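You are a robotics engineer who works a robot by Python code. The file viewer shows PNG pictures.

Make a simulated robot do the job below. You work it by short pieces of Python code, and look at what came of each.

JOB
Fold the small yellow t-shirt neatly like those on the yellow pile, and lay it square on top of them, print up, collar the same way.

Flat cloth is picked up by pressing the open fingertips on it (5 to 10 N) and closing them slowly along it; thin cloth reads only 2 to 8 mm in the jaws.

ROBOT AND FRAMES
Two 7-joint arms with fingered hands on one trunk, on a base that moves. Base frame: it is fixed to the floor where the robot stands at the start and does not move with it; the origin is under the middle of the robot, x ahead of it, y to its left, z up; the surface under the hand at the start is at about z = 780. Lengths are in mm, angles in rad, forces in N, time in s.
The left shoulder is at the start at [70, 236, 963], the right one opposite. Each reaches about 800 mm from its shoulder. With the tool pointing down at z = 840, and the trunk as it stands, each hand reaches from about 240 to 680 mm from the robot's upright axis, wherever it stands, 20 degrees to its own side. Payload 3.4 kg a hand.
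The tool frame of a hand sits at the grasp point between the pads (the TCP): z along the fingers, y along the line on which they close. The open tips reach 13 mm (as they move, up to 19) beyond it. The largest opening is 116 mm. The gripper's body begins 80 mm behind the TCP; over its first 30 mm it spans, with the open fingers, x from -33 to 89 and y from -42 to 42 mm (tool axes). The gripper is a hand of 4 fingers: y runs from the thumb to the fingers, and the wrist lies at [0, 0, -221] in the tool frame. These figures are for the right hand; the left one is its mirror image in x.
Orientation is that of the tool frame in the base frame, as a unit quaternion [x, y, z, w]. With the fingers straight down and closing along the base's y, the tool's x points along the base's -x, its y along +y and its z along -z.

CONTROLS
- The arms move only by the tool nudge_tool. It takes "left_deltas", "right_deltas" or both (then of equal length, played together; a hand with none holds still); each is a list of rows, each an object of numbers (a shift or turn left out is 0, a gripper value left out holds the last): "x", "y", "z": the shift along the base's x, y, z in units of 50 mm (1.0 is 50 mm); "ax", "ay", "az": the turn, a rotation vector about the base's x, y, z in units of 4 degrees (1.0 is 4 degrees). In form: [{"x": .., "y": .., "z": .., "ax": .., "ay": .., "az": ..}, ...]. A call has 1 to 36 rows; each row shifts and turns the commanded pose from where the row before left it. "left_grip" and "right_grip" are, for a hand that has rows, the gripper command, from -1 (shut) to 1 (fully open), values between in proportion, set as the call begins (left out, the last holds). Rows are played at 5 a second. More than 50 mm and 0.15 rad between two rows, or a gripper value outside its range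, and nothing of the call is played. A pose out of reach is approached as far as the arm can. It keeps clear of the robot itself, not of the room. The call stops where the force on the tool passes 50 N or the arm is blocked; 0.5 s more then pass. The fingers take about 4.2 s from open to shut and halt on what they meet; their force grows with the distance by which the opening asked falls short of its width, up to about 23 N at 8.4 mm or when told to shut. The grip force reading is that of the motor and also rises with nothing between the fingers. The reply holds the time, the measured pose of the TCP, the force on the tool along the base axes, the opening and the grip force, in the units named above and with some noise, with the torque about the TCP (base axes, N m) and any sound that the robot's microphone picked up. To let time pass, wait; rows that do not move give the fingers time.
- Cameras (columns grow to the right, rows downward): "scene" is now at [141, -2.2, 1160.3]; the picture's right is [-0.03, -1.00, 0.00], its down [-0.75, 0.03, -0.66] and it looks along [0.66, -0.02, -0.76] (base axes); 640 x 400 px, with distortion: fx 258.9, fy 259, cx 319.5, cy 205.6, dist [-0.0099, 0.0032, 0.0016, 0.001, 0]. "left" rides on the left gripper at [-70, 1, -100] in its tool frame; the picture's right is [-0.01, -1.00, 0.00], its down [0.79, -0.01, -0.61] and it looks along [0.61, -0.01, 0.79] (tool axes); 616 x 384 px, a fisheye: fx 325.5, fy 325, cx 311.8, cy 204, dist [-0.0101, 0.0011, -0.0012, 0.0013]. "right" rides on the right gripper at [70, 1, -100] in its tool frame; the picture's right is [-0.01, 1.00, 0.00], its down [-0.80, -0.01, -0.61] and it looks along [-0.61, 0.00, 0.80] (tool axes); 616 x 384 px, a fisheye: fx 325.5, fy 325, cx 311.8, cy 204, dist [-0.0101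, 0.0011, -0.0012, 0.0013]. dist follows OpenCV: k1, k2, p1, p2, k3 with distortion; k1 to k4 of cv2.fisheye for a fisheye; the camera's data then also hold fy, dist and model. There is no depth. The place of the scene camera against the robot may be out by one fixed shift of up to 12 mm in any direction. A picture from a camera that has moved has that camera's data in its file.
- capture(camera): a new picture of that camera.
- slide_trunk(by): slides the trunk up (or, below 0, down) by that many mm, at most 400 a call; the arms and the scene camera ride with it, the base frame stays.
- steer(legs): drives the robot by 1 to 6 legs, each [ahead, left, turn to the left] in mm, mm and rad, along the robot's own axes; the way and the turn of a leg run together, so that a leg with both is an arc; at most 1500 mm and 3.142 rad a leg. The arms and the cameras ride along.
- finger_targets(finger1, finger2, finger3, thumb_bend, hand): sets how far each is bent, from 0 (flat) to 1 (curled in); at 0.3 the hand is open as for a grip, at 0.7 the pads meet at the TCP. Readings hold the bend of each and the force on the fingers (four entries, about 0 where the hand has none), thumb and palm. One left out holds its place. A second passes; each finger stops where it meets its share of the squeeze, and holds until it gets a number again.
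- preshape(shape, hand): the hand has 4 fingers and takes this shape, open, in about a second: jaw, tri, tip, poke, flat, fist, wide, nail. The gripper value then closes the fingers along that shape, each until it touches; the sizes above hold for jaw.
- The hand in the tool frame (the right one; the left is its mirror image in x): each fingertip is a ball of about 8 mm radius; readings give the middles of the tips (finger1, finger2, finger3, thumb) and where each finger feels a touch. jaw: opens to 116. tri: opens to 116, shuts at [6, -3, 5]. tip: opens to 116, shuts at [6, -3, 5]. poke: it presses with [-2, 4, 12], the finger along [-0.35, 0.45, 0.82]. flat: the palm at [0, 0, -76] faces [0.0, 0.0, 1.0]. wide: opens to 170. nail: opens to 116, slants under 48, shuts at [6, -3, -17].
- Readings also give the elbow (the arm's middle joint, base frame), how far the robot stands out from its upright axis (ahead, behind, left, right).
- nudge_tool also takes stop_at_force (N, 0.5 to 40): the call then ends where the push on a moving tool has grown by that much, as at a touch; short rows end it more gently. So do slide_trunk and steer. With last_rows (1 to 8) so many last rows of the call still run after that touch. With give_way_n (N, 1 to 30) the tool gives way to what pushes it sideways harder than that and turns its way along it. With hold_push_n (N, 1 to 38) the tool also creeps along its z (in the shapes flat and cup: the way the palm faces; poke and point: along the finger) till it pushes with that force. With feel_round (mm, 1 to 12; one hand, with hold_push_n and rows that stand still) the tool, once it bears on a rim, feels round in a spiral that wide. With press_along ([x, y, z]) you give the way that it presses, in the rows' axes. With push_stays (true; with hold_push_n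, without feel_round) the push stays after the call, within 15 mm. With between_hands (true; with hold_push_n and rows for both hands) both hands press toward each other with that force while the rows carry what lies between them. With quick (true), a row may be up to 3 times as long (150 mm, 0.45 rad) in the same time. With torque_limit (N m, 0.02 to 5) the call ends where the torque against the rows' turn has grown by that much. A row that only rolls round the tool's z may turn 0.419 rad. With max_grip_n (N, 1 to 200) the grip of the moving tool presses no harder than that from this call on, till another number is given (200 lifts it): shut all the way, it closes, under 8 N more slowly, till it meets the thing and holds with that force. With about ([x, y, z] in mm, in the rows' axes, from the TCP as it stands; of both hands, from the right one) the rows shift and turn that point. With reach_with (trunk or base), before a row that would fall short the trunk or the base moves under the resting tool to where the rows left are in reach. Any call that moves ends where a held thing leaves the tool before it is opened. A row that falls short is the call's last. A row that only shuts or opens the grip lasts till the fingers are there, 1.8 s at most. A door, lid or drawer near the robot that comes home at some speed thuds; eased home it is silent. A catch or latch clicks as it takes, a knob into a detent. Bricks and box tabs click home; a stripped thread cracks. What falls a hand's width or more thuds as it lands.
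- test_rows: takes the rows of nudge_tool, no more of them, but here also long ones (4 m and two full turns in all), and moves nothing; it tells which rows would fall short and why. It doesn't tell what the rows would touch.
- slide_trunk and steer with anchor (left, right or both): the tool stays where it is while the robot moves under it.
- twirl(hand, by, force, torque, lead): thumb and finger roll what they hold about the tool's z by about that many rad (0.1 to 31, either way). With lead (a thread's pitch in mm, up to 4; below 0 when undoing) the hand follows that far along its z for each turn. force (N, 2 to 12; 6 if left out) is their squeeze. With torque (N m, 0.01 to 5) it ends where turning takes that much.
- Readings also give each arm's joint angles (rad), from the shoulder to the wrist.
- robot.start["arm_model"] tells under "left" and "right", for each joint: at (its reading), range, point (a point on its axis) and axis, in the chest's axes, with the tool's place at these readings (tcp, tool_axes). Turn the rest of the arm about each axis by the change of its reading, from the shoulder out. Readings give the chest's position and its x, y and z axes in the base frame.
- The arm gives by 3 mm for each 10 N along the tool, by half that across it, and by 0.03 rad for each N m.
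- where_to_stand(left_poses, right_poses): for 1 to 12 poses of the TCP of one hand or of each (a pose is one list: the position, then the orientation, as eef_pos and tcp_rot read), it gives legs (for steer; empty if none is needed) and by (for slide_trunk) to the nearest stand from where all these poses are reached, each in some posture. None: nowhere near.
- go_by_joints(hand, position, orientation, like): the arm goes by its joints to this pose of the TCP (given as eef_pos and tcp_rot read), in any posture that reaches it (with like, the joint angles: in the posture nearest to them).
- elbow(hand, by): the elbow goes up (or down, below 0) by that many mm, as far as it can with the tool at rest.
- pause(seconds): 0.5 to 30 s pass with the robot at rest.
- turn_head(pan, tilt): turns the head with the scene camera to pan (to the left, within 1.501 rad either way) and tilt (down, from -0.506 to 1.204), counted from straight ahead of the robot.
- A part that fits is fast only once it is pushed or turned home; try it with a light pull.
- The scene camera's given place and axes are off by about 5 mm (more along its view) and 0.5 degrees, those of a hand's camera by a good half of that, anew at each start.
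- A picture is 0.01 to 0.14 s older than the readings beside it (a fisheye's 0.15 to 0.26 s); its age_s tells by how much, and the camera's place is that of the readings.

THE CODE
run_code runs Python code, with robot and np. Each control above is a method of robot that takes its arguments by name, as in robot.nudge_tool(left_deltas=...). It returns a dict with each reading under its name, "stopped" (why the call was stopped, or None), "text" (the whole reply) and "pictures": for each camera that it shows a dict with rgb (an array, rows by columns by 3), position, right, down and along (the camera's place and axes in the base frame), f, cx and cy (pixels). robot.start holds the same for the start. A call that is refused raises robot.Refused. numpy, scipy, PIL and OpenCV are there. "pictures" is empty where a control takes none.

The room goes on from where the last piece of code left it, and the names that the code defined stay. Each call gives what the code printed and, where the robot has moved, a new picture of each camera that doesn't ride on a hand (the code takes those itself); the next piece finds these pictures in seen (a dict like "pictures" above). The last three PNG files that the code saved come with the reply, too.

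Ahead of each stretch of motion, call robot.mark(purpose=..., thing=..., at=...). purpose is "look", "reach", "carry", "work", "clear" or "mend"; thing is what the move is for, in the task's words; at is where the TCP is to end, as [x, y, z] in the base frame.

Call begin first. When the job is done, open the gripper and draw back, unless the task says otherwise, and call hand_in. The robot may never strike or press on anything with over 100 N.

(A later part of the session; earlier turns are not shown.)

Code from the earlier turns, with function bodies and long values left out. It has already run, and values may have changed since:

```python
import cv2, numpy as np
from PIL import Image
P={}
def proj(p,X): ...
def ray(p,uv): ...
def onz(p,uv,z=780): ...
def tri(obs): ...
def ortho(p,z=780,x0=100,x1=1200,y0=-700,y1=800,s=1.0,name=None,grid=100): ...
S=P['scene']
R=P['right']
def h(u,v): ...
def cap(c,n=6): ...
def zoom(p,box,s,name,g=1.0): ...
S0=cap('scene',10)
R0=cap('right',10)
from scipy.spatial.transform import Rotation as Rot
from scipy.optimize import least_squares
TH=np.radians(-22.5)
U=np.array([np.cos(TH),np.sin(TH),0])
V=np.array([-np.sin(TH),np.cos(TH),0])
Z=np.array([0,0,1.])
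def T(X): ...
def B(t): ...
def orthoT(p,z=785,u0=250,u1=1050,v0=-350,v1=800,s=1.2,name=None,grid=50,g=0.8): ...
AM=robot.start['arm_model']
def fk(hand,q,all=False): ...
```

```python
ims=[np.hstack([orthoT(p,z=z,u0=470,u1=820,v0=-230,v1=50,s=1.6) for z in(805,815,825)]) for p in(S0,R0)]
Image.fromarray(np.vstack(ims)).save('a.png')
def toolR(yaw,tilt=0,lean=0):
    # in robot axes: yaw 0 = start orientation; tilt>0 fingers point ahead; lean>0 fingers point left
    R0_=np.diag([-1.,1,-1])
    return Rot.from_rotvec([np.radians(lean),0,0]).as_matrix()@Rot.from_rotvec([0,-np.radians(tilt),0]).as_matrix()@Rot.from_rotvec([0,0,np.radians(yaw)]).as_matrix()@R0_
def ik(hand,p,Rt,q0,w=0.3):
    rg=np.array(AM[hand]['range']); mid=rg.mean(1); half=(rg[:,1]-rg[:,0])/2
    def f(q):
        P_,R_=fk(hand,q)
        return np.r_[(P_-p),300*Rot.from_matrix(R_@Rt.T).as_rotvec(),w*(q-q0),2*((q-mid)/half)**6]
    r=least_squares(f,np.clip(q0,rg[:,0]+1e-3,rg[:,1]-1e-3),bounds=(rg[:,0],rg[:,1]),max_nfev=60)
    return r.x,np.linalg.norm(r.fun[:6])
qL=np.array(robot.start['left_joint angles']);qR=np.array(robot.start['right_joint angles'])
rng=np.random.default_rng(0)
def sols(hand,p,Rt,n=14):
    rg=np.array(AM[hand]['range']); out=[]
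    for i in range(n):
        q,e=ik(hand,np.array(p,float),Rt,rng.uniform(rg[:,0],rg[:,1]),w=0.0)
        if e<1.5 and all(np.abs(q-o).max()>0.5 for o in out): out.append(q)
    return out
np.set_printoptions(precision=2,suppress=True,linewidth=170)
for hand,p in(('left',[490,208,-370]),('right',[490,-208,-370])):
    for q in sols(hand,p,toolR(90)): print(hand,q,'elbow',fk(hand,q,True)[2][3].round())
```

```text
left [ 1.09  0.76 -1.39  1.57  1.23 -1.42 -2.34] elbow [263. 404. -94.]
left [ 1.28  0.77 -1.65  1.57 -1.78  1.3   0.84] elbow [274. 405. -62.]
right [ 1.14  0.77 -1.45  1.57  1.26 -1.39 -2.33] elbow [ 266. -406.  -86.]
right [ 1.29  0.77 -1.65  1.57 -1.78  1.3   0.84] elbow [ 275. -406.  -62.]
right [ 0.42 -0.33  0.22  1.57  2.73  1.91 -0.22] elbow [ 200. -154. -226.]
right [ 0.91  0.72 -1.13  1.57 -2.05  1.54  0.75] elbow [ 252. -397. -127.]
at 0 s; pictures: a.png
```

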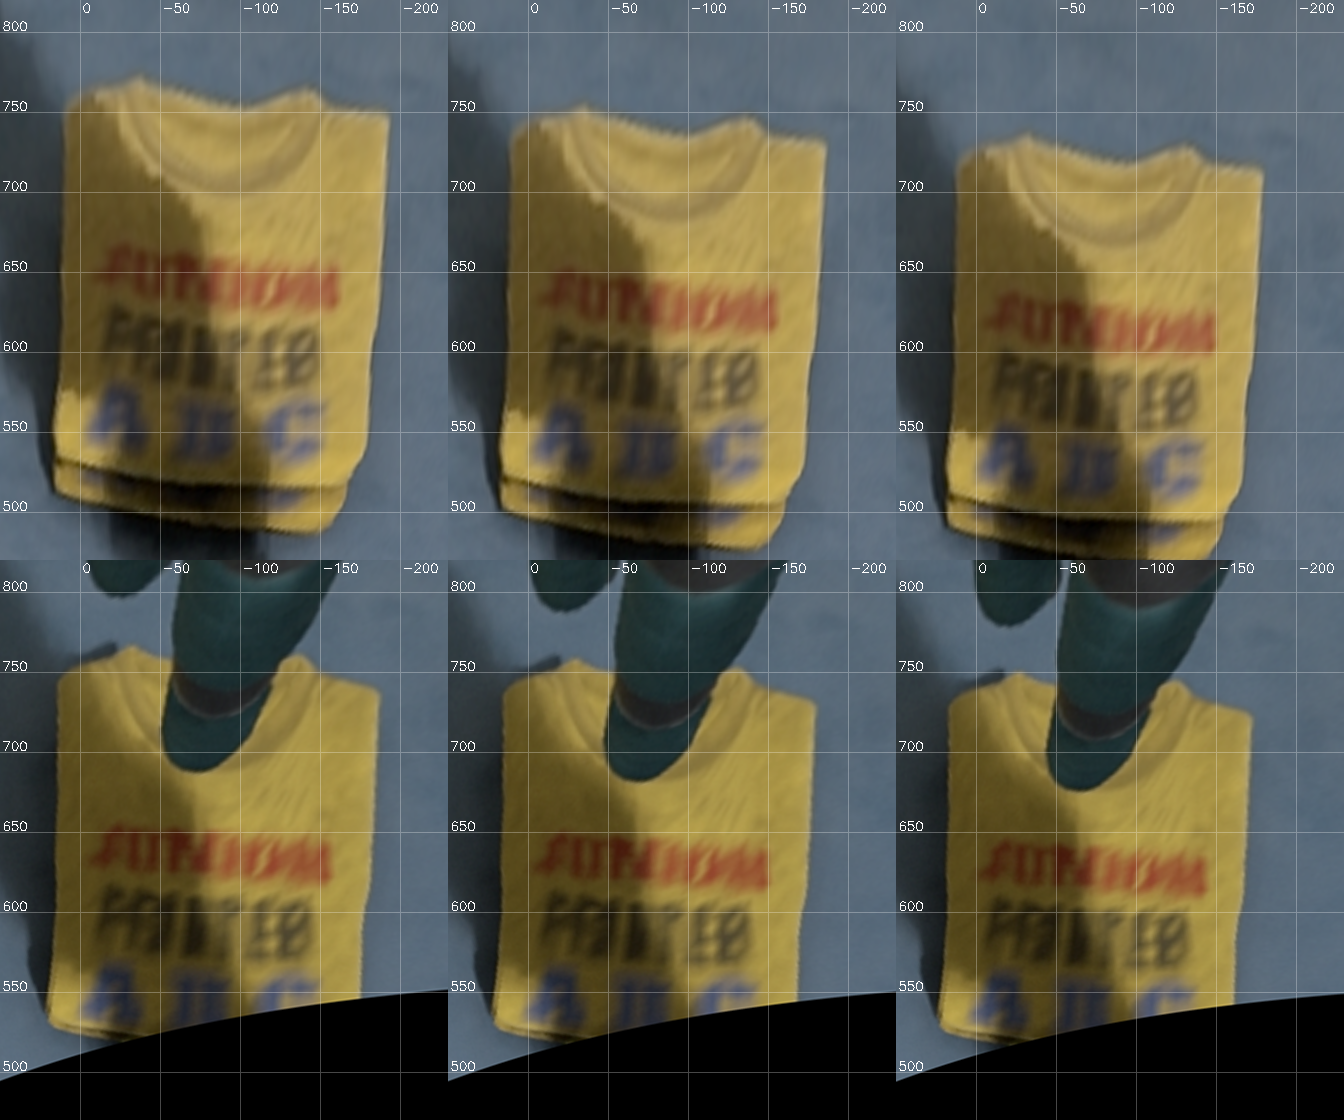

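```python
def Rz(d): return Rot.from_rotvec([0,0,np.radians(d)]).as_matrix()
def best(hand,p,Rt,q0):
    rg=np.array(AM[hand]['range'])
    q,e=ik(hand,p,Rt,q0,w=0.3)
    return q,e,np.minimum(q-rg[:,0],rg[:,1]-q)
def evalseq(stand,zc,seq,qs):
    u,v,hd=stand
    for name,pl,pr,Rt in seq:
        s=name.ljust(3)
        for i,(hand,p) in enumerate((('left',pl),('right',pr))):
            pp=Rz(-hd)@(np.array(p,float)-[u,v,zc]); q,e,m=best(hand,pp,Rz(-hd)@Rt,qs[i]); qs[i]=q
            s+=f' {hand[0]} {q} e{e:.0f} m{m.min():.2f}(j{m.argmin()+1})'
        print(s)
def seq1(ur):
    return [('A',(541,570,793),(541,154,793),toolR(90)),('B',(ur,570,1190),(ur,154,1190),toolR(90,45)),('C',(ur+193,570,985),(ur+193,154,985),toolR(90,45)),('D',(ur+10,570,803),(ur+10,154,803),toolR(90,45))]
def seq2(ur):
    return [('E',(ur+30,374,798),(ur+163,374,798),toolR(180)),('F',(ur+96-47,374+47,1080),(ur+96+47,374-47,1080),Rz(-45)@toolR(180))]
q0=lambda:[np.array([1.28,0.77,-1.65,1.57,-1.78,1.3,0.84]),np.array([1.14,0.77,-1.45,1.57,1.26,-1.39,-2.33])]
for st,zc,ur in(((60,362,0),1130,480),((90,200,22.5),1100,460),((90,180,30),1100,460)):
    print(st,zc,ur); evalseq(st,zc,seq1(ur)+seq2(ur),q0())
print('pile')
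for st in((90,-82,0),(90,0,0),(90,120,-15)):
    print(st);evalseq(st,1130,[('G',(757,-16,1065),(757,-148,1065),toolR(90,45)),('H',(525,-16,845),(525,-148,845),toolR(90,45))],q0())
```

```text
(60, 362, 0) 1130 480
A   l [ 1.37  0.82 -1.66  1.67 -1.73  1.35  0.88] e0 m0.66(j6) r [ 1.35  0.82 -1.64  1.67  1.4  -1.36 -2.27] e0 m0.65(j6)
B   l [ 2.37  1.14 -1.54  2.29 -1.53  1.6   1.14] e0 m0.23(j4) r [ 2.37  1.14 -1.54  2.28  1.61 -1.6  -1.99] e0 m0.23(j4)
C   l [ 1.74  0.92 -1.75  1.87 -2.18  1.09  1.14] e0 m0.65(j4) r [ 1.68  0.92 -1.66  1.87  0.94 -1.12 -2.03] e0 m0.65(j4)
D   l [ 1.89  0.85 -2.57  2.37 -2.86  1.12  2.05] e17 m0.00(j5) r [ 0.93  1.19 -1.62  2.38  0.1  -1.19 -1.59] e0 m0.13(j4)
E   l [ 1.12  0.28 -1.37  1.53 -2.01  1.62  2.76] e0 m0.24(j7) r [ 1.86 -0.03 -2.39  1.51  1.57 -0.71 -3.  ] e133 m0.00(j7)
F   l [ 2.19  0.35 -1.86  1.45 -0.99  1.6   1.8 ] e0 m0.41(j6) r [ 1.78  0.12 -1.32  0.97  1.57 -1.88 -3.  ] e25 m0.00(j7)
(90, 200, 22.5) 1100 460
A   l [ 1.46  0.52 -1.68  1.25 -1.61  1.39  0.34] e0 m0.62(j6) r [ 1.37  1.05 -1.63  2.08  1.37 -1.42 -1.7 ] e0 m0.44(j4)
B   l [ 2.16  1.12 -1.41  1.97 -1.44  1.42  0.56] e0 m0.54(j4) r [ 2.74  0.84 -1.59  2.28  1.94 -1.88 -1.41] e0 m0.13(j6)
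C   l [ 1.68  0.71 -1.59  1.54 -1.88  0.92  0.57] e0 m0.97(j4) r [ 1.97  1.08 -1.85  2.27  0.98 -1.52 -1.54] e0 m0.24(j4)
D   l [ 0.53  1.18 -0.95  2.2  -2.56  0.83  0.75] e0 m0.30(j5) r [ 1.54  0.59 -2.27  2.51  0.48 -1.85 -0.65] e17 m0.00(j4)
E   l [ 1.38  0.31 -1.61  1.61 -1.75  1.49  2.49] e0 m0.51(j7) r [ 1.67  0.25 -1.98  1.43  1.57 -1.18 -3.  ] e72 m0.00(j7)
F   l [ 2.26  0.26 -1.9   1.33 -0.9   1.63  1.36] e0 m0.38(j6) r [ 2.12  0.26 -1.81  1.1   2.08 -1.74 -2.71] e0 m0.27(j6)
(90, 180, 30) 1100 460
A   l [ 1.45  0.27 -1.67  0.95 -1.58  1.4   0.17] e0 m0.61(j6) r [ 1.31  1.2  -1.58  2.17  1.35 -1.42 -1.63] e0 m0.35(j4)
B   l [ 2.09  0.96 -1.39  1.83 -1.44  1.34  0.45] e0 m0.66(j6) r [ 2.8   0.86 -1.63  2.3   1.99 -1.95 -1.33] e0 m0.05(j6)
C   l [ 1.65  0.49 -1.57  1.32 -1.79  0.89  0.4 ] e0 m0.89(j2) r [ 2.01  1.22 -1.88  2.36  0.97 -1.6  -1.51] e0 m0.16(j4)
D   l [ 0.91  1.05 -1.3   2.05 -2.45  0.77  0.68] e0 m0.41(j5) r [ 1.66  0.46 -2.39  2.51  0.66 -1.83 -0.39] e24 m0.00(j4)
E   l [ 1.44  0.16 -1.67  1.46 -1.68  1.44  2.36] e0 m0.56(j2) r [ 1.66  0.39 -1.95  1.46  1.57 -1.21 -3.  ] e58 m0.00(j7)
F   l [ 2.22  0.09 -1.9   1.13 -0.88  1.65  1.22] e0 m0.36(j6) r [ 2.17  0.41 -1.86  1.23  2.09 -1.72 -2.62] e0 m0.28(j6)
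pile
(90, -82, 0)
G   l [ 1.85  0.36 -1.69  1.37 -2.    1.21  1.12] e0 m0.76(j2) r [ 1.76  0.36 -1.55  1.37  1.05 -1.28 -2.06] e0 m0.72(j6)
H   l [ 1.71  0.43 -2.16  2.26 -2.58  1.41  2.11] e0 m0.25(j4) r [ 1.35  0.57 -1.86  2.26  0.4  -1.56 -1.31] e0 m0.26(j4)
(90, 0, 0)
G   l [ 1.85  0.09 -1.7   1.14 -1.97  1.22  1.15] e0 m0.49(j2) r [ 1.75  0.6  -1.54  1.51  1.08 -1.24 -2.16] e0 m0.77(j6)
H   l [ 1.71  0.11 -2.1   2.04 -2.41  1.43  2.17] e0 m0.45(j5) r [ 1.12  0.96 -1.66  2.41  0.26 -1.43 -1.55] e0 m0.11(j4)
(90, 120, -15)
G   l [ 1.87  0.09 -1.75  1.08 -1.98  1.33  1.31] e0 m0.50(j2) r [ 1.8   0.39 -1.66  1.15  1.35 -0.98 -2.53] e0 m0.47(j7)
H   l [ 1.66 -0.01 -2.04  1.82 -2.27  1.55  2.25] e0 m0.40(j2) r [ 1.17  1.04 -1.62  2.24  0.41 -1.03 -1.89] e0 m0.27(j4)
at 0 s; pictures: none, as the robot has not moved
```

```python
q0=lambda:[np.array([1.5,0.77,-1.85,1.57,-1.6,1.3,0.84]),np.array([1.5,0.77,-1.85,1.57,-1.6,1.3,0.84])]
for st,zc,ur in(((20,365,0),1060,430),((20,365,0),1000,430),((20,365,0),1120,430)):
    print(st,zc,ur); evalseq(st,zc,seq1(ur)+seq2(ur),q0())
for st in((70,-82,0),):
    print(st);evalseq(st,1060,[('G',(757,-16,1065),(757,-148,1065),toolR(90,45)),('H',(525,-16,845),(525,-148,845),toolR(90,45))],q0())
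def quat(Rt): return Rot.from_matrix(Rt).as_quat()
RB=Rz(-22.5)
pl=[list(B(np.array(p)))+list(quat(RB@Rt)) for n,p,_,Rt in seq1(430)+seq2(430)]
pr=[list(B(np.array(p)))+list(quat(RB@Rt)) for n,_,p,Rt in seq1(430)+seq2(430)]
print(robot.where_to_stand(left_poses=[[float(x) for x in a] for a in pl],right_poses=[[float(x) for x in a] for a in pr])['text'])
for n,uv in [('bar1',(485,390)),('bar2',(520,390))]: print(n,[T(onz(S0,uv,z))[0].round() for z in (0,300,600)])
```

```text
(20, 365, 0) 1060 430
A   l [ 1.59  0.73 -1.75  1.53 -1.54  1.41  0.79] e0 m0.59(j6) r [ 1.59  0.75 -1.75  1.53 -1.55  1.41  0.78] e0 m0.59(j6)
B   l [ 2.52  1.03 -1.52  2.08 -1.4   1.69  1.07] e0 m0.31(j6) r [ 2.52  1.04 -1.52  2.08 -1.4   1.7   1.05] e0 m0.31(j6)
C   l [ 1.89  0.92 -1.7   1.87 -2.02  1.2   1.06] e0 m0.64(j4) r [ 1.88  0.93 -1.7   1.88 -2.01  1.2   1.05] e0 m0.64(j4)
D   l [ 1.06  1.24 -1.52  2.51 -2.8   1.3   1.46] e12 m0.00(j4) r [ 0.78  1.24 -1.24  2.51 -2.81  1.31  1.37] e12 m0.00(j4)
E   l [ 1.41  0.32 -1.52  1.63 -1.72  1.58  2.88] e0 m0.13(j7) r [ 1.49 -0.1  -1.57  0.68 -1.62  1.51 -0.8 ] e0 m0.31(j2)
F   l [ 2.37  0.27 -1.93  1.31 -0.81  1.69  1.72] e0 m0.32(j6) r [ 2.12 -0.17 -2.    0.39 -0.89  1.89 -0.24] e0 m0.12(j6)
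(20, 365, 0) 1000 430
A   l [ 1.77  0.73 -1.8   1.54 -1.42  1.48  0.78] e0 m0.53(j6) r [ 1.77  0.75 -1.8   1.54 -1.42  1.48  0.77] e0 m0.53(j6)
B   l [ 2.61  0.91 -1.53  1.85 -1.35  1.76  0.97] e0 m0.25(j6) r [ 2.61  0.92 -1.53  1.85 -1.35  1.76  0.95] e0 m0.24(j6)
C   l [ 2.01  0.88 -1.67  1.79 -1.88  1.27  0.98] e0 m0.72(j4) r [ 2.01  0.89 -1.67  1.8  -1.88  1.27  0.96] e0 m0.72(j4)
D   l [ 0.72  1.12 -0.89  2.51 -2.56  1.51  1.19] e29 m0.00(j4) r [ 0.57  1.09 -0.73  2.51 -2.58  1.53  1.12] e30 m0.00(j4)
E   l [ 1.99  0.25 -1.99  1.64 -1.16  1.26  2.81] e0 m0.19(j7) r [ 1.63 -0.09 -1.62  0.69 -1.49  1.58 -0.79] e0 m0.31(j2)
F   l [ 2.48  0.16 -2.04  1.07 -0.66  1.8   1.59] e0 m0.21(j6) r [ 2.17 -0.24 -1.97  0.2  -0.91  2.   -0.31] e21 m0.00(j6)
(20, 365, 0) 1120 430
A   l [ 1.43  0.71 -1.7   1.47 -1.65  1.34  0.78] e0 m0.67(j6) r [ 1.43  0.72 -1.7   1.47 -1.65  1.34  0.77] e0 m0.67(j6)
B   l [ 2.41  1.13 -1.53  2.28 -1.49  1.63  1.15] e0 m0.23(j4) r [ 2.41  1.14 -1.53  2.28 -1.49  1.63  1.14] e0 m0.23(j4)
C   l [ 1.77  0.93 -1.74  1.91 -2.16  1.12  1.15] e0 m0.60(j4) r [ 1.77  0.95 -1.74  1.91 -2.16  1.12  1.14] e0 m0.60(j4)
D   l [ 1.9   0.87 -2.57  2.43 -2.86  1.16  2.04] e15 m0.00(j5) r [ 1.91  0.9  -2.57  2.43 -2.86  1.14  2.01] e16 m0.00(j5)
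E   l [ 1.12  0.29 -1.36  1.58 -2.    1.64  2.8 ] e0 m0.20(j7) r [ 1.39 -0.16 -1.62  0.55 -1.65  1.41 -0.85] e0 m0.25(j2)
F   l [ 2.22  0.35 -1.86  1.47 -0.97  1.6   1.82] e0 m0.40(j6) r [ 2.08  0.02 -1.95  0.79 -0.96  1.7  -0.08] e0 m0.31(j6)
(70, -82, 0)
G   l [ 1.96  0.26 -1.67  1.13 -1.84  1.24  0.93] e0 m0.66(j2) r [ 1.96  0.25 -1.67  1.12 -1.84  1.24  0.93] e0 m0.66(j2)
H   l [ 1.83  0.52 -2.01  2.29 -2.38  1.41  1.94] e0 m0.23(j4) r [ 1.83  0.52 -2.    2.28 -2.38  1.41  1.94] e0 m0.23(j4)
legs: [[150.0, 150.0, 0.0]]
by: 200.0
bar1 [array([ 449., -479.,    0.]), array([ 367., -342.,  300.]), array([ 285., -204.,  600.])]
bar2 [array([ 494., -600.,    0.]), array([ 400., -431.,  300.]), array([ 307., -263.,  600.])]
at 0 s; pictures: scene
```

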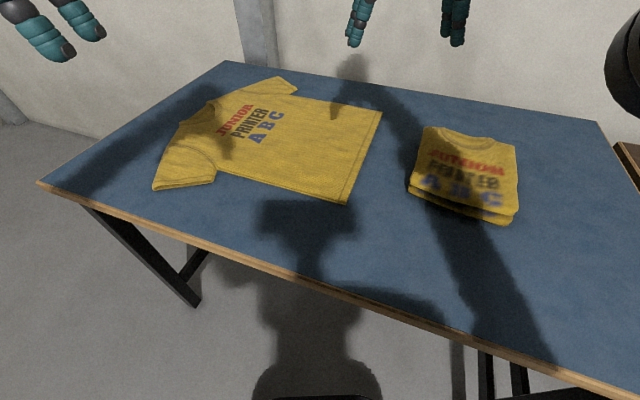

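```python
last=robot.start
def show(r,keys=('eef_pos','contact_force','finger_gap','grip_force')):
    global last; last=r
    print('t',r['time_s'],'stopped',r['stopped'],'base',r.get('robot x, y, heading'),'chest',r.get('chest position'))
    for hd in('left','right'):
        p=T(r[hd+'_eef_pos']); f=T(r[hd+'_contact_force'])
        print(' ',hd,'uvz',p.round(1),'F',f.round(1),'gap',r[hd+'_finger_gap'],'grip',r[hd+'_grip_force'],'q',np.array(r[hd+'_joint angles']),'ff',r[hd+'_finger forces'])
def leg_to(u,v,hd):
    c=np.array(last['chest axes'][0]); h0=np.arctan2(c[1],c[0]); x,y,_=last['robot x, y, heading']
    tg=B(np.array([u,v,0.]))[:2]; d=Rz(-np.degrees(h0))[:2,:2]@(tg-[x,y]); th=np.radians(hd)+TH-h0
    if abs(th)<1e-3: return [float(d[0]),float(d[1]),0.0]
    Vm=np.array([[np.sin(th),-(1-np.cos(th))],[1-np.cos(th),np.sin(th)]])/th
    a=np.linalg.solve(Vm,d); return [float(a[0]),float(a[1]),float(th)]
def mark(purpose,thing,at): robot.mark(purpose=purpose,thing=thing,at=[float(x) for x in B(np.array(at,float))])
SH='small yellow t-shirt'
mark('reach',SH,(541,154,793))
show(robot.slide_trunk(by=140))
lg=leg_to(-15,362,0);print(lg)
show(robot.steer(legs=[lg]))
S1=cap('scene',8); print(S1['position'],T(S1['position']))
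orthoT(S1,name='a.png')
```

```text
t 2.1 stopped None base [-4.6, 0.3, -0.0] chest [2.7, 0.5, 1103.5]
  left uvz [ 236.1  337.8 1249.4] F [-0.7  0.6 -0.3] gap 115.9 grip 0.0 q [ 2.9   0.68 -2.15  1.51 -0.62  2.01 -0.82] ff [0.1, 0.0, 0.0, 0.0, 0.0, 0.0]
  right uvz [ 544.6   94.2 1193.2] F [ 0.2 -0.  -0.8] gap 115.9 grip 0.0 q [ 2.27  0.04 -2.    0.51  2.25 -2.   -1.11] ff [0.1, 0.0, 0.0, 0.0, 0.1, 0.1]
[60.871434319607005, 360.8882362125003, -0.39269908169872414]
t 5.0 stopped None base [130.3, 334.9, -0.396] chest [131.1, 336.9, 1103.3]
  left uvz [ 336.6  582.9 1249.4] F [-0.2  0.6  0. ] gap 115.9 grip 0.1 q [ 2.91  0.68 -2.15  1.51 -0.62  2.01 -0.82] ff [0.0, 0.0, 0.0, 0.0, 0.0, 0.0]
  right uvz [ 528.6  239.7 1193.4] F [ 0.  -0.3  0. ] gap 115.9 grip 0.0 q [ 2.27  0.04 -2.    0.51  2.25 -2.01 -1.11] ff [0.0, 0.1, 0.1, 0.0, 0.0, 0.0]
[ 258.3  281.3 1300.3] [ 130.99  358.73 1300.3 ]
at 5 s; pictures: scene, a.png
```

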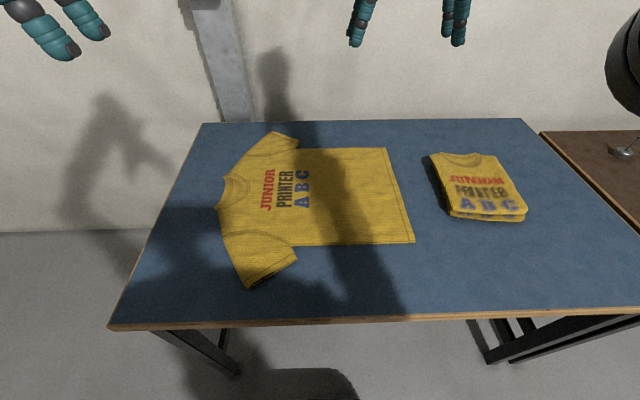

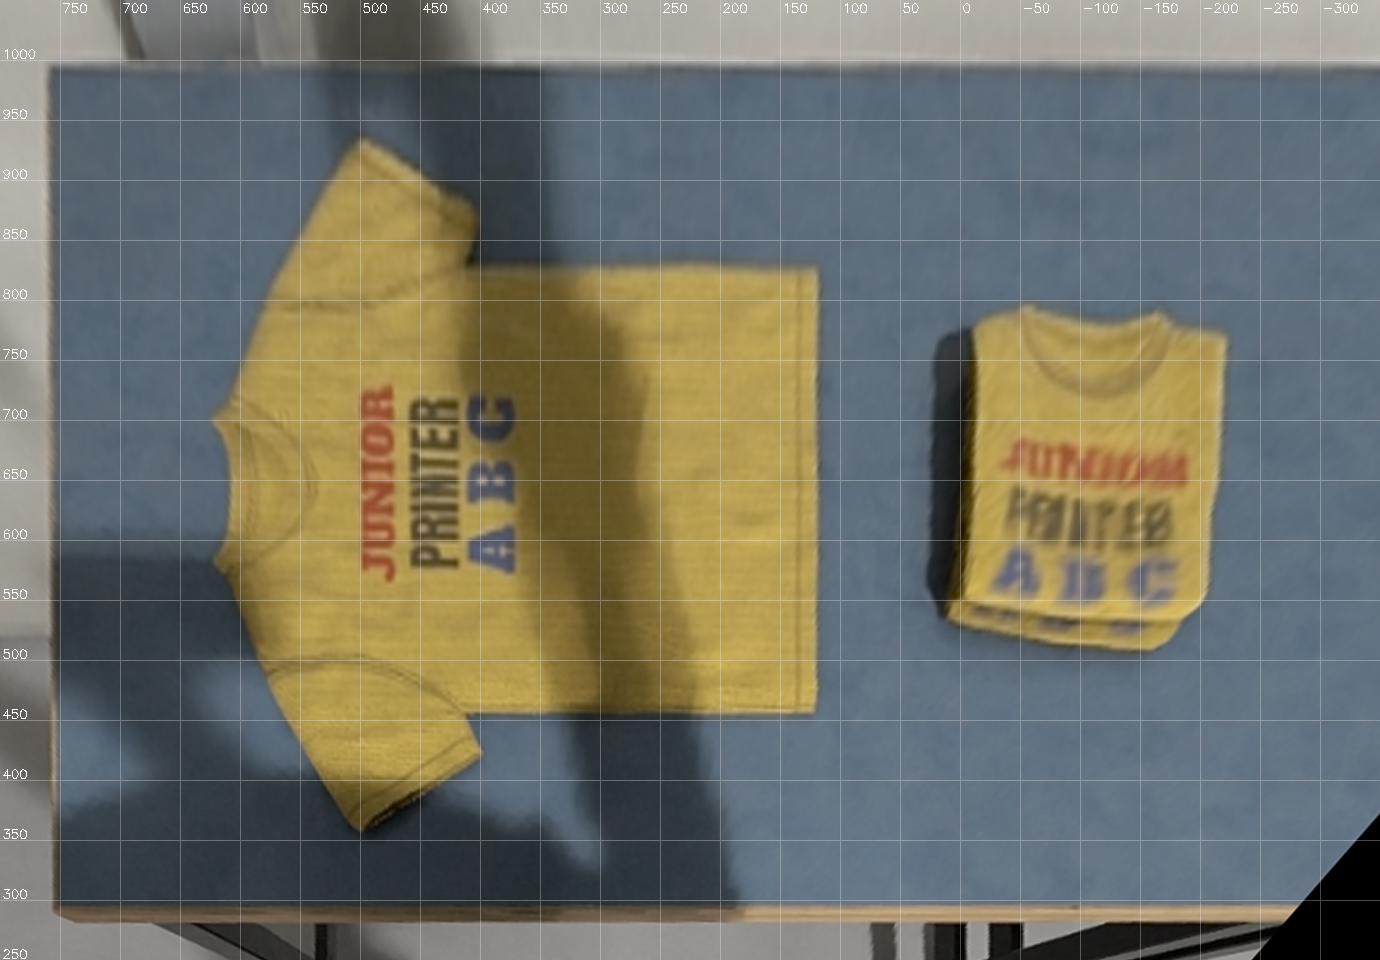

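```python
def pose(hd,r=None):
    r=r or last
    return T(r[hd+'_eef_pos']), RB.T@Rot.from_quat(r[hd+'_tcp_rot']).as_matrix()
def mkrows(ps,Rs):
    rows=[]
    for i in range(1,len(ps)):
        d=B(np.array(ps[i])-np.array(ps[i-1]))/50; w=RB@Rot.from_matrix(Rs[i]@Rs[i-1].T).as_rotvec()/np.radians(4)
        rows.append(dict(x=float(d[0]),y=float(d[1]),z=float(d[2]),ax=float(w[0]),ay=float(w[1]),az=float(w[2])))
    return rows
def ease(n,a=0.2):
    t=(np.arange(n)+0.5)/n; v=np.minimum(1,np.minimum(t,1-t)/a+0.15); return np.r_[0,np.cumsum(v)/v.sum()]
def line(hd,p1,R1,n,a=0.2):
    p0,R0_=pose(hd); p1=np.array(p1,float); R1=R0_ if R1 is None else R1
    w=Rot.from_matrix(R1@R0_.T).as_rotvec(); s=ease(n,a)
    return mkrows([p0+(p1-p0)*k for k in s],[Rot.from_rotvec(w*k).as_matrix()@R0_ for k in s])
def g(gap): return float(2*gap/116-1)
fl=lambda a:[float(x) for x in a]
rowsL=line('left',(541,566,880),toolR(90),17)
print(robot.test_rows(left_deltas=rowsL)['text'])
mark('reach',SH,(541,155,880))
try:
    show(robot.go_by_joints(hand='right',position=fl(B(np.array([541,155,880.]))),orientation=fl(quat(RB@toolR(90))),like=[1.65,0.7,-1.8,1.45,-1.5,1.4,0.78]))
except robot.Refused as e: print('refused',e)
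```

```text
every row is in reach
left fingertips at the last pose, as now bent (base frame): [[660.0, 359.0, 876.0], [645.0, 324.0, 876.0], [767.0, 273.0, 876.0], [782.0, 308.0, 876.0]]
t 11.4 stopped None base [130.4, 334.9, -0.396] chest [130.3, 336.0, 1100.5]
  left uvz [ 335.9  581.4 1250. ] F [-0.4  0.2  0.2] gap 115.9 grip 0.0 q [ 2.91  0.67 -2.15  1.5  -0.62  2.02 -0.83] ff [0.0, 0.0, 0.1, 0.0, 0.0, 0.0]
  right uvz [541.6 154.8 879.8] F [ 0.9  0.3 -0.2] gap 115.9 grip 0.0 q [ 1.69  0.66 -1.75  1.38 -1.46  1.49  0.71] ff [0.0, 0.0, 0.0, 0.0, 0.0, 0.1]
at 11 s; pictures: scene
```

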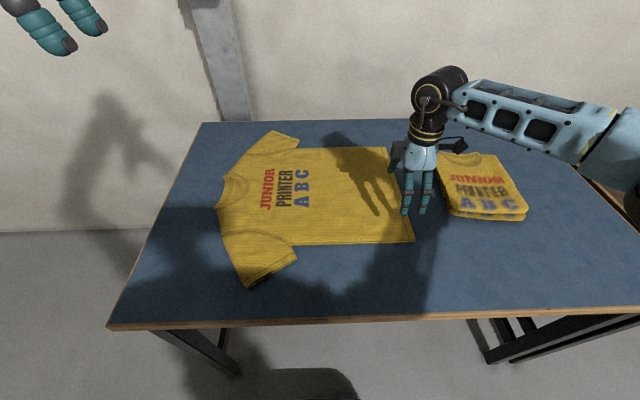

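```python
mark('reach',SH,(541,566,880))
rowsL=line('left',(541,566,880),toolR(90),17)
show(robot.nudge_tool(left_deltas=rowsL,right_deltas=[{}]*17,left_grip=g(56),right_grip=g(56)))
print(last['left_fingertips'],last['right_fingertips'])
L2=cap('left',4);R2=cap('right',4)
Image.fromarray(np.vstack([L2['rgb'],R2['rgb']])).resize((1108,1382),Image.BICUBIC).save('a.png')
Image.fromarray(np.hstack([orthoT(L2,u0=340,u1=860,v0=330,v1=680,s=1.9),orthoT(R2,u0=340,u1=860,v0=60,v1=410,s=1.9)])).save('b.png')
```

```text
t 16.0 stopped None base [130.4, 334.9, -0.396] chest [131.2, 335.5, 1103.3]
  left uvz [540.  565.8 880.5] F [-0.4  0.6  0.1] gap 55.8 grip 0.0 q [ 1.97  0.57 -2.18  1.4  -1.16  1.27  0.66] ff [0.0, 0.1, 0.0, 0.1, 0.0, 0.0]
  right uvz [540.8 155.3 880. ] F [ 0.7  0.2 -0.1] gap 55.4 grip 0.0 q [ 1.69  0.66 -1.75  1.39 -1.46  1.49  0.72] ff [0.0, 0.0, 0.1, 0.0, 0.0, 0.0]
[[-19.6, 37.0, 4.0], [18.7, 35.8, 4.1], [18.8, -35.4, 4.7], [-19.5, -36.1, 3.5]] [[18.9, 36.2, 3.3], [-19.2, 36.2, 4.0], [-19.4, -36.4, 3.8], [19.9, -36.0, 4.9]]
at 16 s; pictures: scene, a.png, b.png
```

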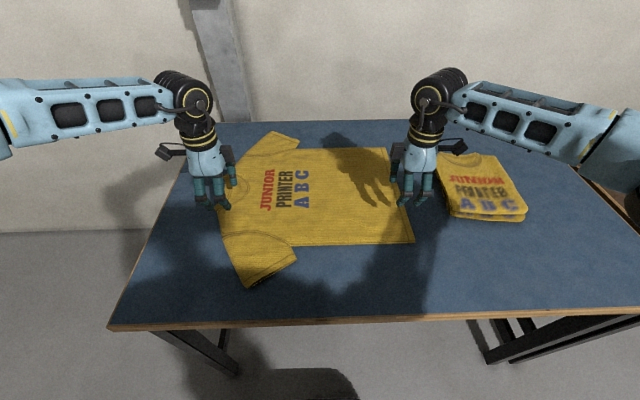

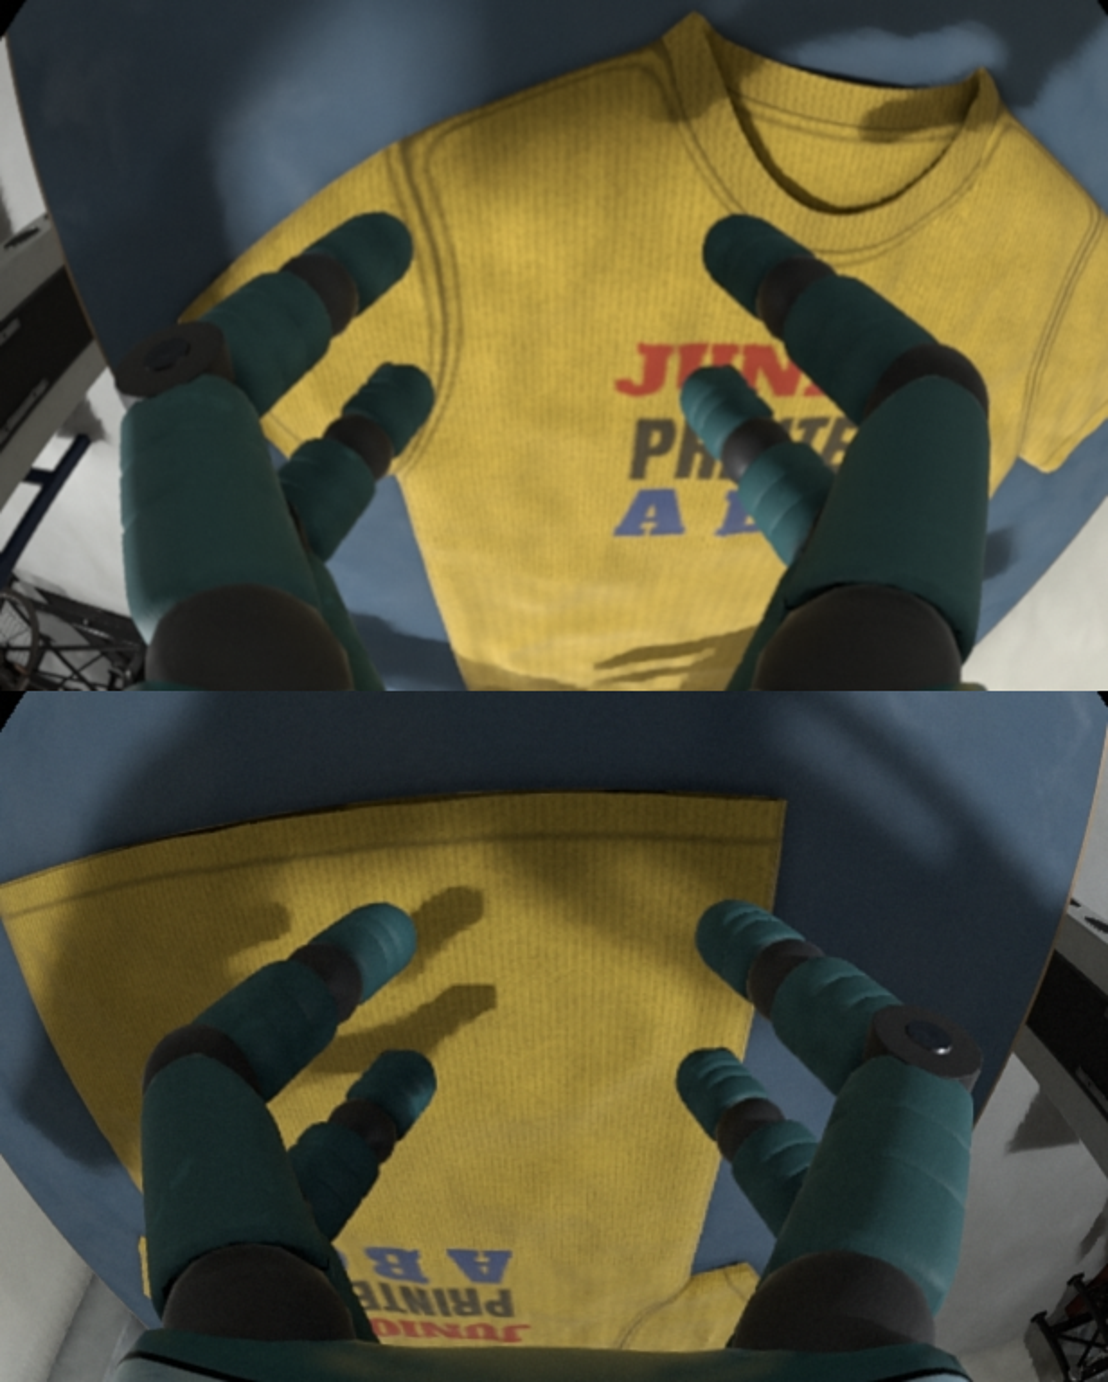

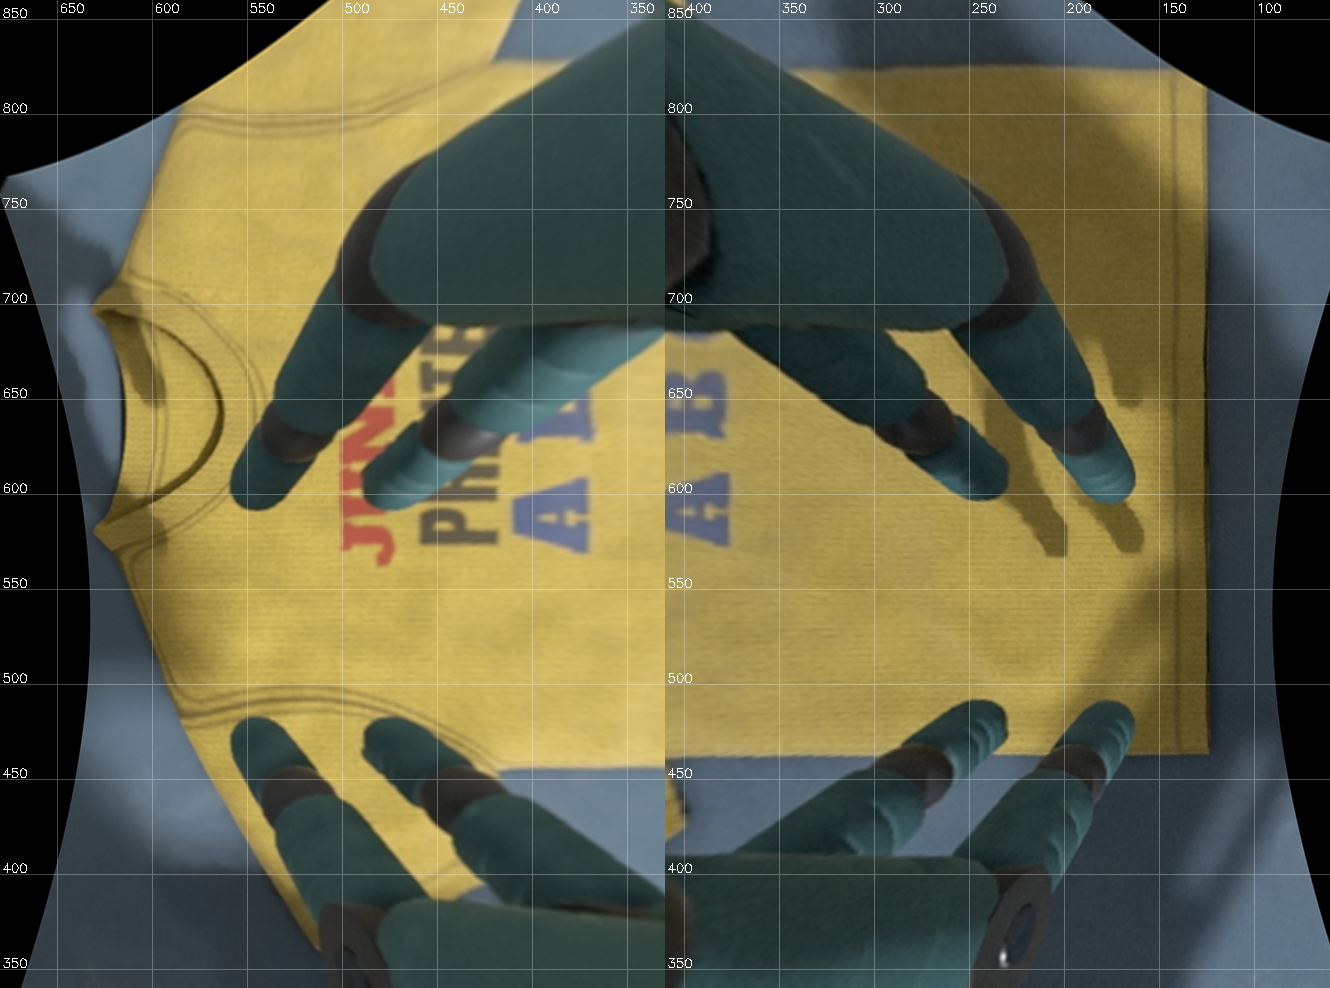

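```python
mark('reach',SH,(541,566,796))
def both(pl,pr,Rl=None,Rr=None,n=8,a=0.2,**k):
    return robot.nudge_tool(left_deltas=line('left',pl,Rl,n,a),right_deltas=line('right',pr,Rr,n,a),**k)
show(both((541,566,808),(541,155,808),toolR(90),toolR(90),n=5))
show(robot.nudge_tool(left_deltas=[{}]*8,right_deltas=[{}]*8,hold_push_n=7))
print(last['text'])
def hc(name='a.png',n=2,s=1.7,gam=0.8):
    global Lc,Rc
    Lc=cap('left',n);Rc=cap('right',n)
    im=(255*(np.vstack([Lc['rgb'],Rc['rgb']])/255.)**gam).astype('u1')
    Image.fromarray(im).resize((int(616*s),int(768*s)),Image.BICUBIC).save(name)
hc()
```

```text
t 17.5 stopped None base [130.4, 334.9, -0.396] chest [131.3, 335.6, 1102.6]
  left uvz [541.1 566.  807.8] F [-0.2 -0.1  0.5] gap 55.8 grip 0.1 q [ 1.8   0.56 -2.17  1.37 -1.26  1.16  0.68] ff [0.0, 0.0, 0.0, 0.0, 0.0, 0.1]
  right uvz [541.4 154.9 808. ] F [-0.  -0.2  0.4] gap 55.4 grip 0.2 q [ 1.57  0.64 -1.79  1.36 -1.53  1.35  0.72] ff [0.0, 0.0, 0.0, 0.0, 0.1, 0.0]
t 19.8 stopped None base [130.4, 334.9, -0.396] chest [129.5, 336.4, 1102.7]
  left uvz [540.5 565.9 794. ] F [-0.8  0.8  5.2] gap 55.8 grip 0.1 q [ 1.77  0.55 -2.17  1.34 -1.27  1.14  0.68] ff [0.1, 0.0, 0.0, 0.1, 0.1, 0.0]
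  right uvz [541.  155.1 794.6] F [-0.1 -0.2  8.3] gap 56.1 grip 0.0 q [ 1.54  0.63 -1.8   1.34 -1.54  1.32  0.71] ff [0.0, 0.0, 0.1, 0.0, 0.0, 0.0]
time_s: 19.8
left_eef_pos: [715.9, 316.0, 794.0]
left_tcp_rot: [-0.555, 0.832, -0.001, 0.001]
left_contact_force: [-0.4, 1.0, 5.2]
left_mean force: [-0.31, 0.26, 1.45]
left_moment: [-0.07, 0.04, 0.0]
left_finger_gap: 55.8
left_grip_force: 0.1
left_shape: jaw
left_bend: [0.51, 0.51, 0.51, 0.5]
left_finger forces: [0.1, 0.0, 0.0, 0.1, 0.1, 0.0]
left_fingertips: [[-19.6, 37.0, 4.0], [18.7, 35.8, 4.1], [18.8, -35.4, 4.7], [-19.5, -36.1, 3.5]]
left_joint angles: [1.77, 0.55, -2.171, 1.344, -1.274, 1.136, 0.675]
left_elbow: [555.0, 548.0, 1136.0]
right_eef_pos: [559.2, -63.7, 794.6]
right_tcp_rot: [-0.556, 0.831, -0.002, 0.0]
right_contact_force: [-0.2, -0.1, 8.3]
right_mean force: [0.25, -0.25, 2.83]
right_moment: [-0.09, 0.07, 0.01]
right_finger_gap: 56.1
right_grip_force: 0.0
right_shape: jaw
right_bend: [0.51, 0.51, 0.5, 0.51]
right_finger forces: [0.0, 0.0, 0.1, 0.0, 0.0, 0.0]
right_fingertips: [[18.9, 36.2, 3.3], [-19.2, 36.2, 4.0], [-19.4, -36.4, 3.8], [19.9, -36.0, 4.9]]
right_joint angles: [1.539, 0.632, -1.796, 1.342, -1.545, 1.325, 0.71]
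right_elbow: [268.0, -127.0, 1089.0]
left joints allow a turn about the tool's z of: [3.665, -2.443]
right joints allow a turn about the tool's z of: [2.269, -3.665]
trunk travel left (down, up): [-610.0, 330.0]
robot x, y, heading: [130.4, 334.9, -0.396]
stands out: [620.0, 260.0, 440.0, 450.0]
chest position: [129.5, 336.4, 1102.7]
chest axes: [[0.9238, -0.3829, -0.0017], [0.3829, 0.9238, -0.0001], [0.0016, -0.0006, 1.0]]
head pan, tilt: [-0.033, 0.853]
at 21 s; pictures: scene, a.png
```

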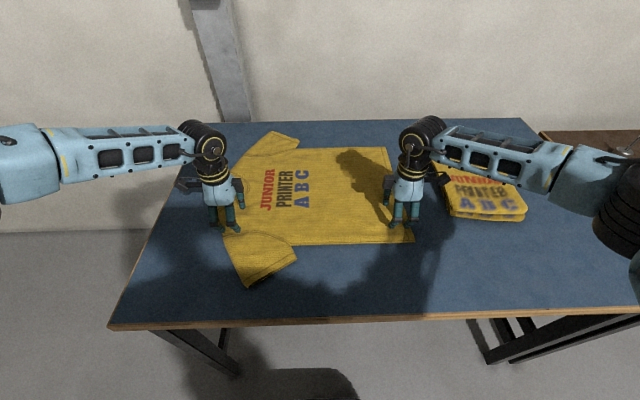

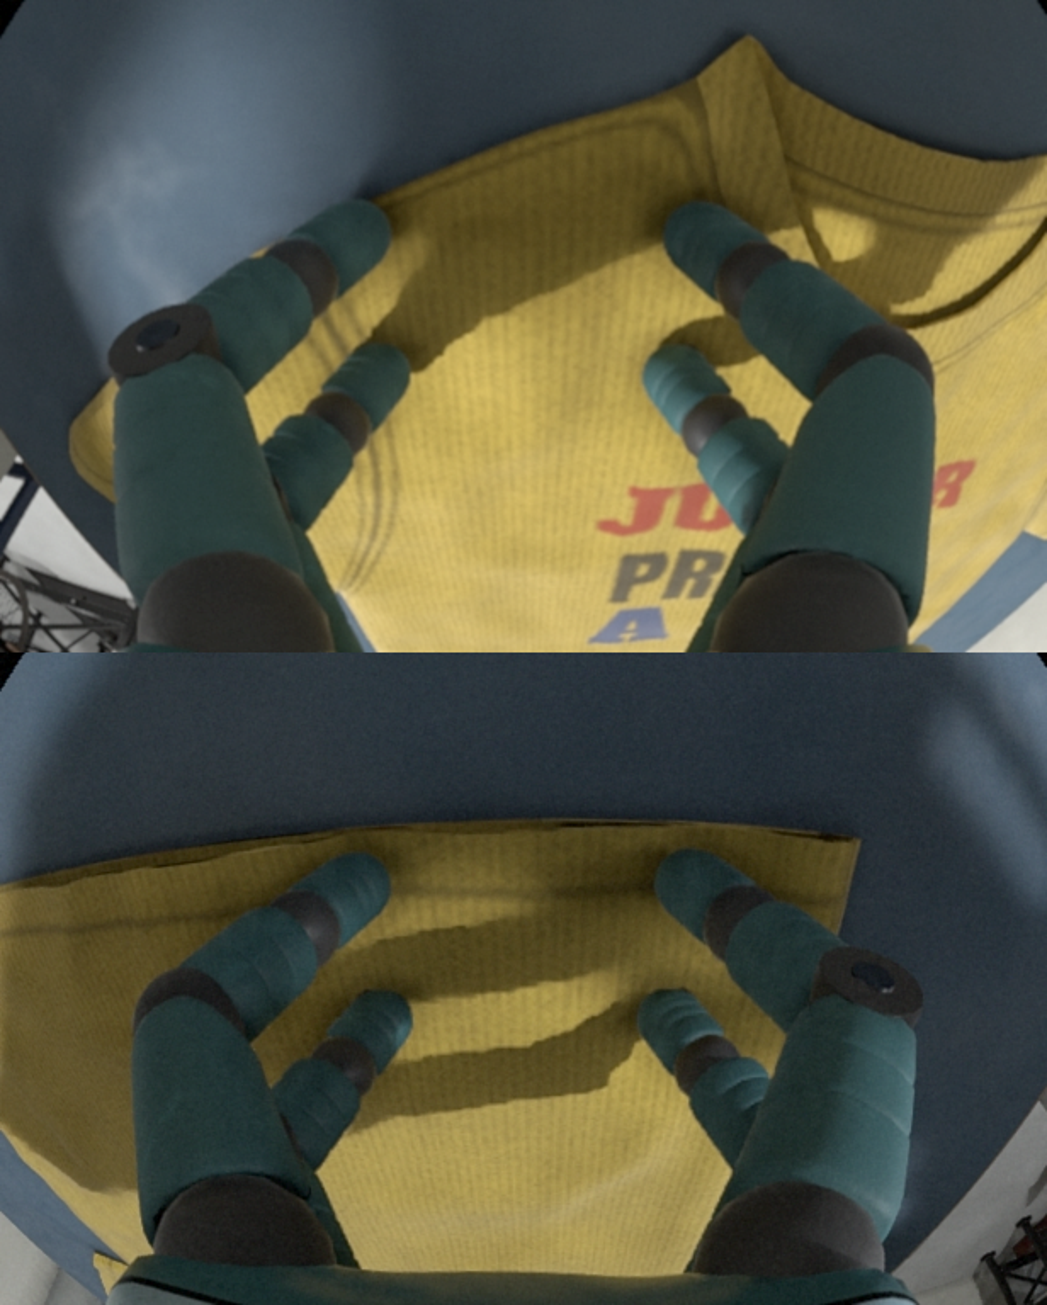

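```python
mark('work',SH,(541,566,795))
show(robot.nudge_tool(left_deltas=[{}]*13,right_deltas=[{}]*13,hold_push_n=7,left_grip=-1,right_grip=-1))
print(last['left_fingertips'],last['right_fingertips'])
hc()
```

```text
t 26.7 stopped None base [130.4, 335.0, -0.396] chest [129.5, 336.1, 1102.6]
  left uvz [540.7 565.3 794.2] F [ 0.2 -0.3  5.1] gap 4.4 grip 22.7 q [ 1.77  0.55 -2.17  1.35 -1.28  1.14  0.68] ff [0.1, 0.1, 0.0, 0.1, 0.0, 0.0]
  right uvz [540.9 155.5 796.1] F [-1.4 -0.2  7.1] gap 0.0 grip 23.1 q [ 1.54  0.63 -1.79  1.34 -1.54  1.33  0.71] ff [0.0, 0.0, 0.0, 0.0, 0.0, 0.1]
[[-19.4, 8.2, 5.1], [19.4, 18.7, 4.0], [19.2, 2.1, 2.2], [-19.0, -7.8, 3.9]] [[19.3, 11.2, 4.4], [-18.3, 10.9, 5.3], [-19.6, -6.2, 5.6], [18.1, -4.7, 4.7]]
at 27 s; pictures: scene, a.png
```

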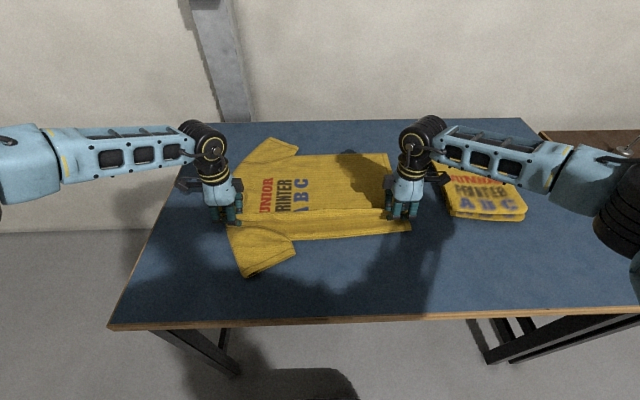

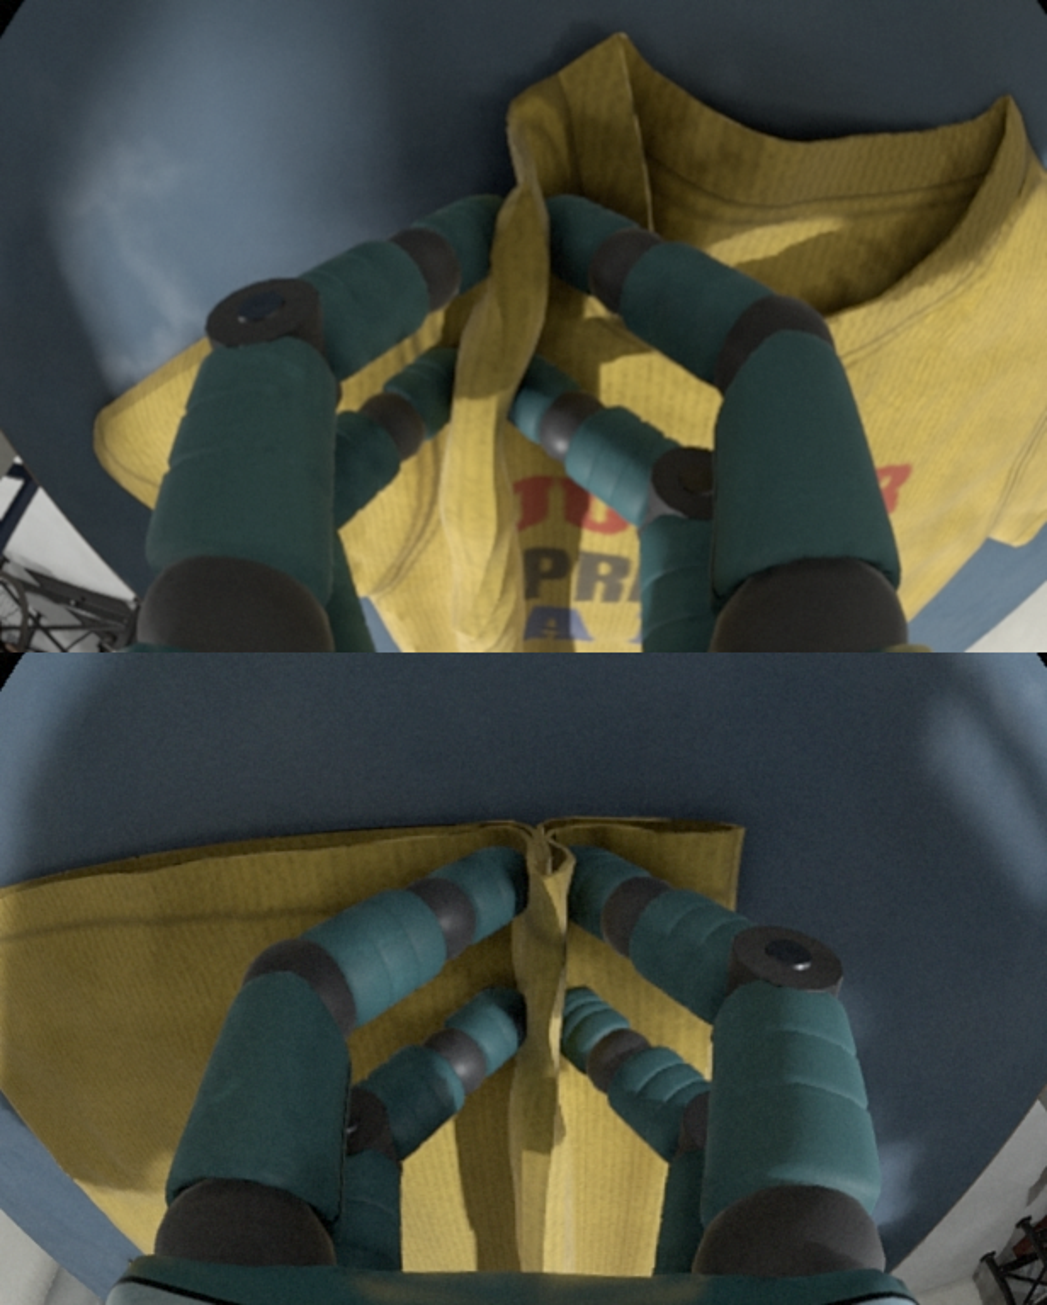

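```python
Rc=cap('right',10);zoom(Rc,(240,70,450,190),6.5,'a.png',0.55)
Sc=cap('scene',6);orthoT(Sc,name='b.png',u0=300,u1=1000,v0=50,v1=700,s=1.5)
```

```text
at 27 s; pictures: a.png, b.png
```

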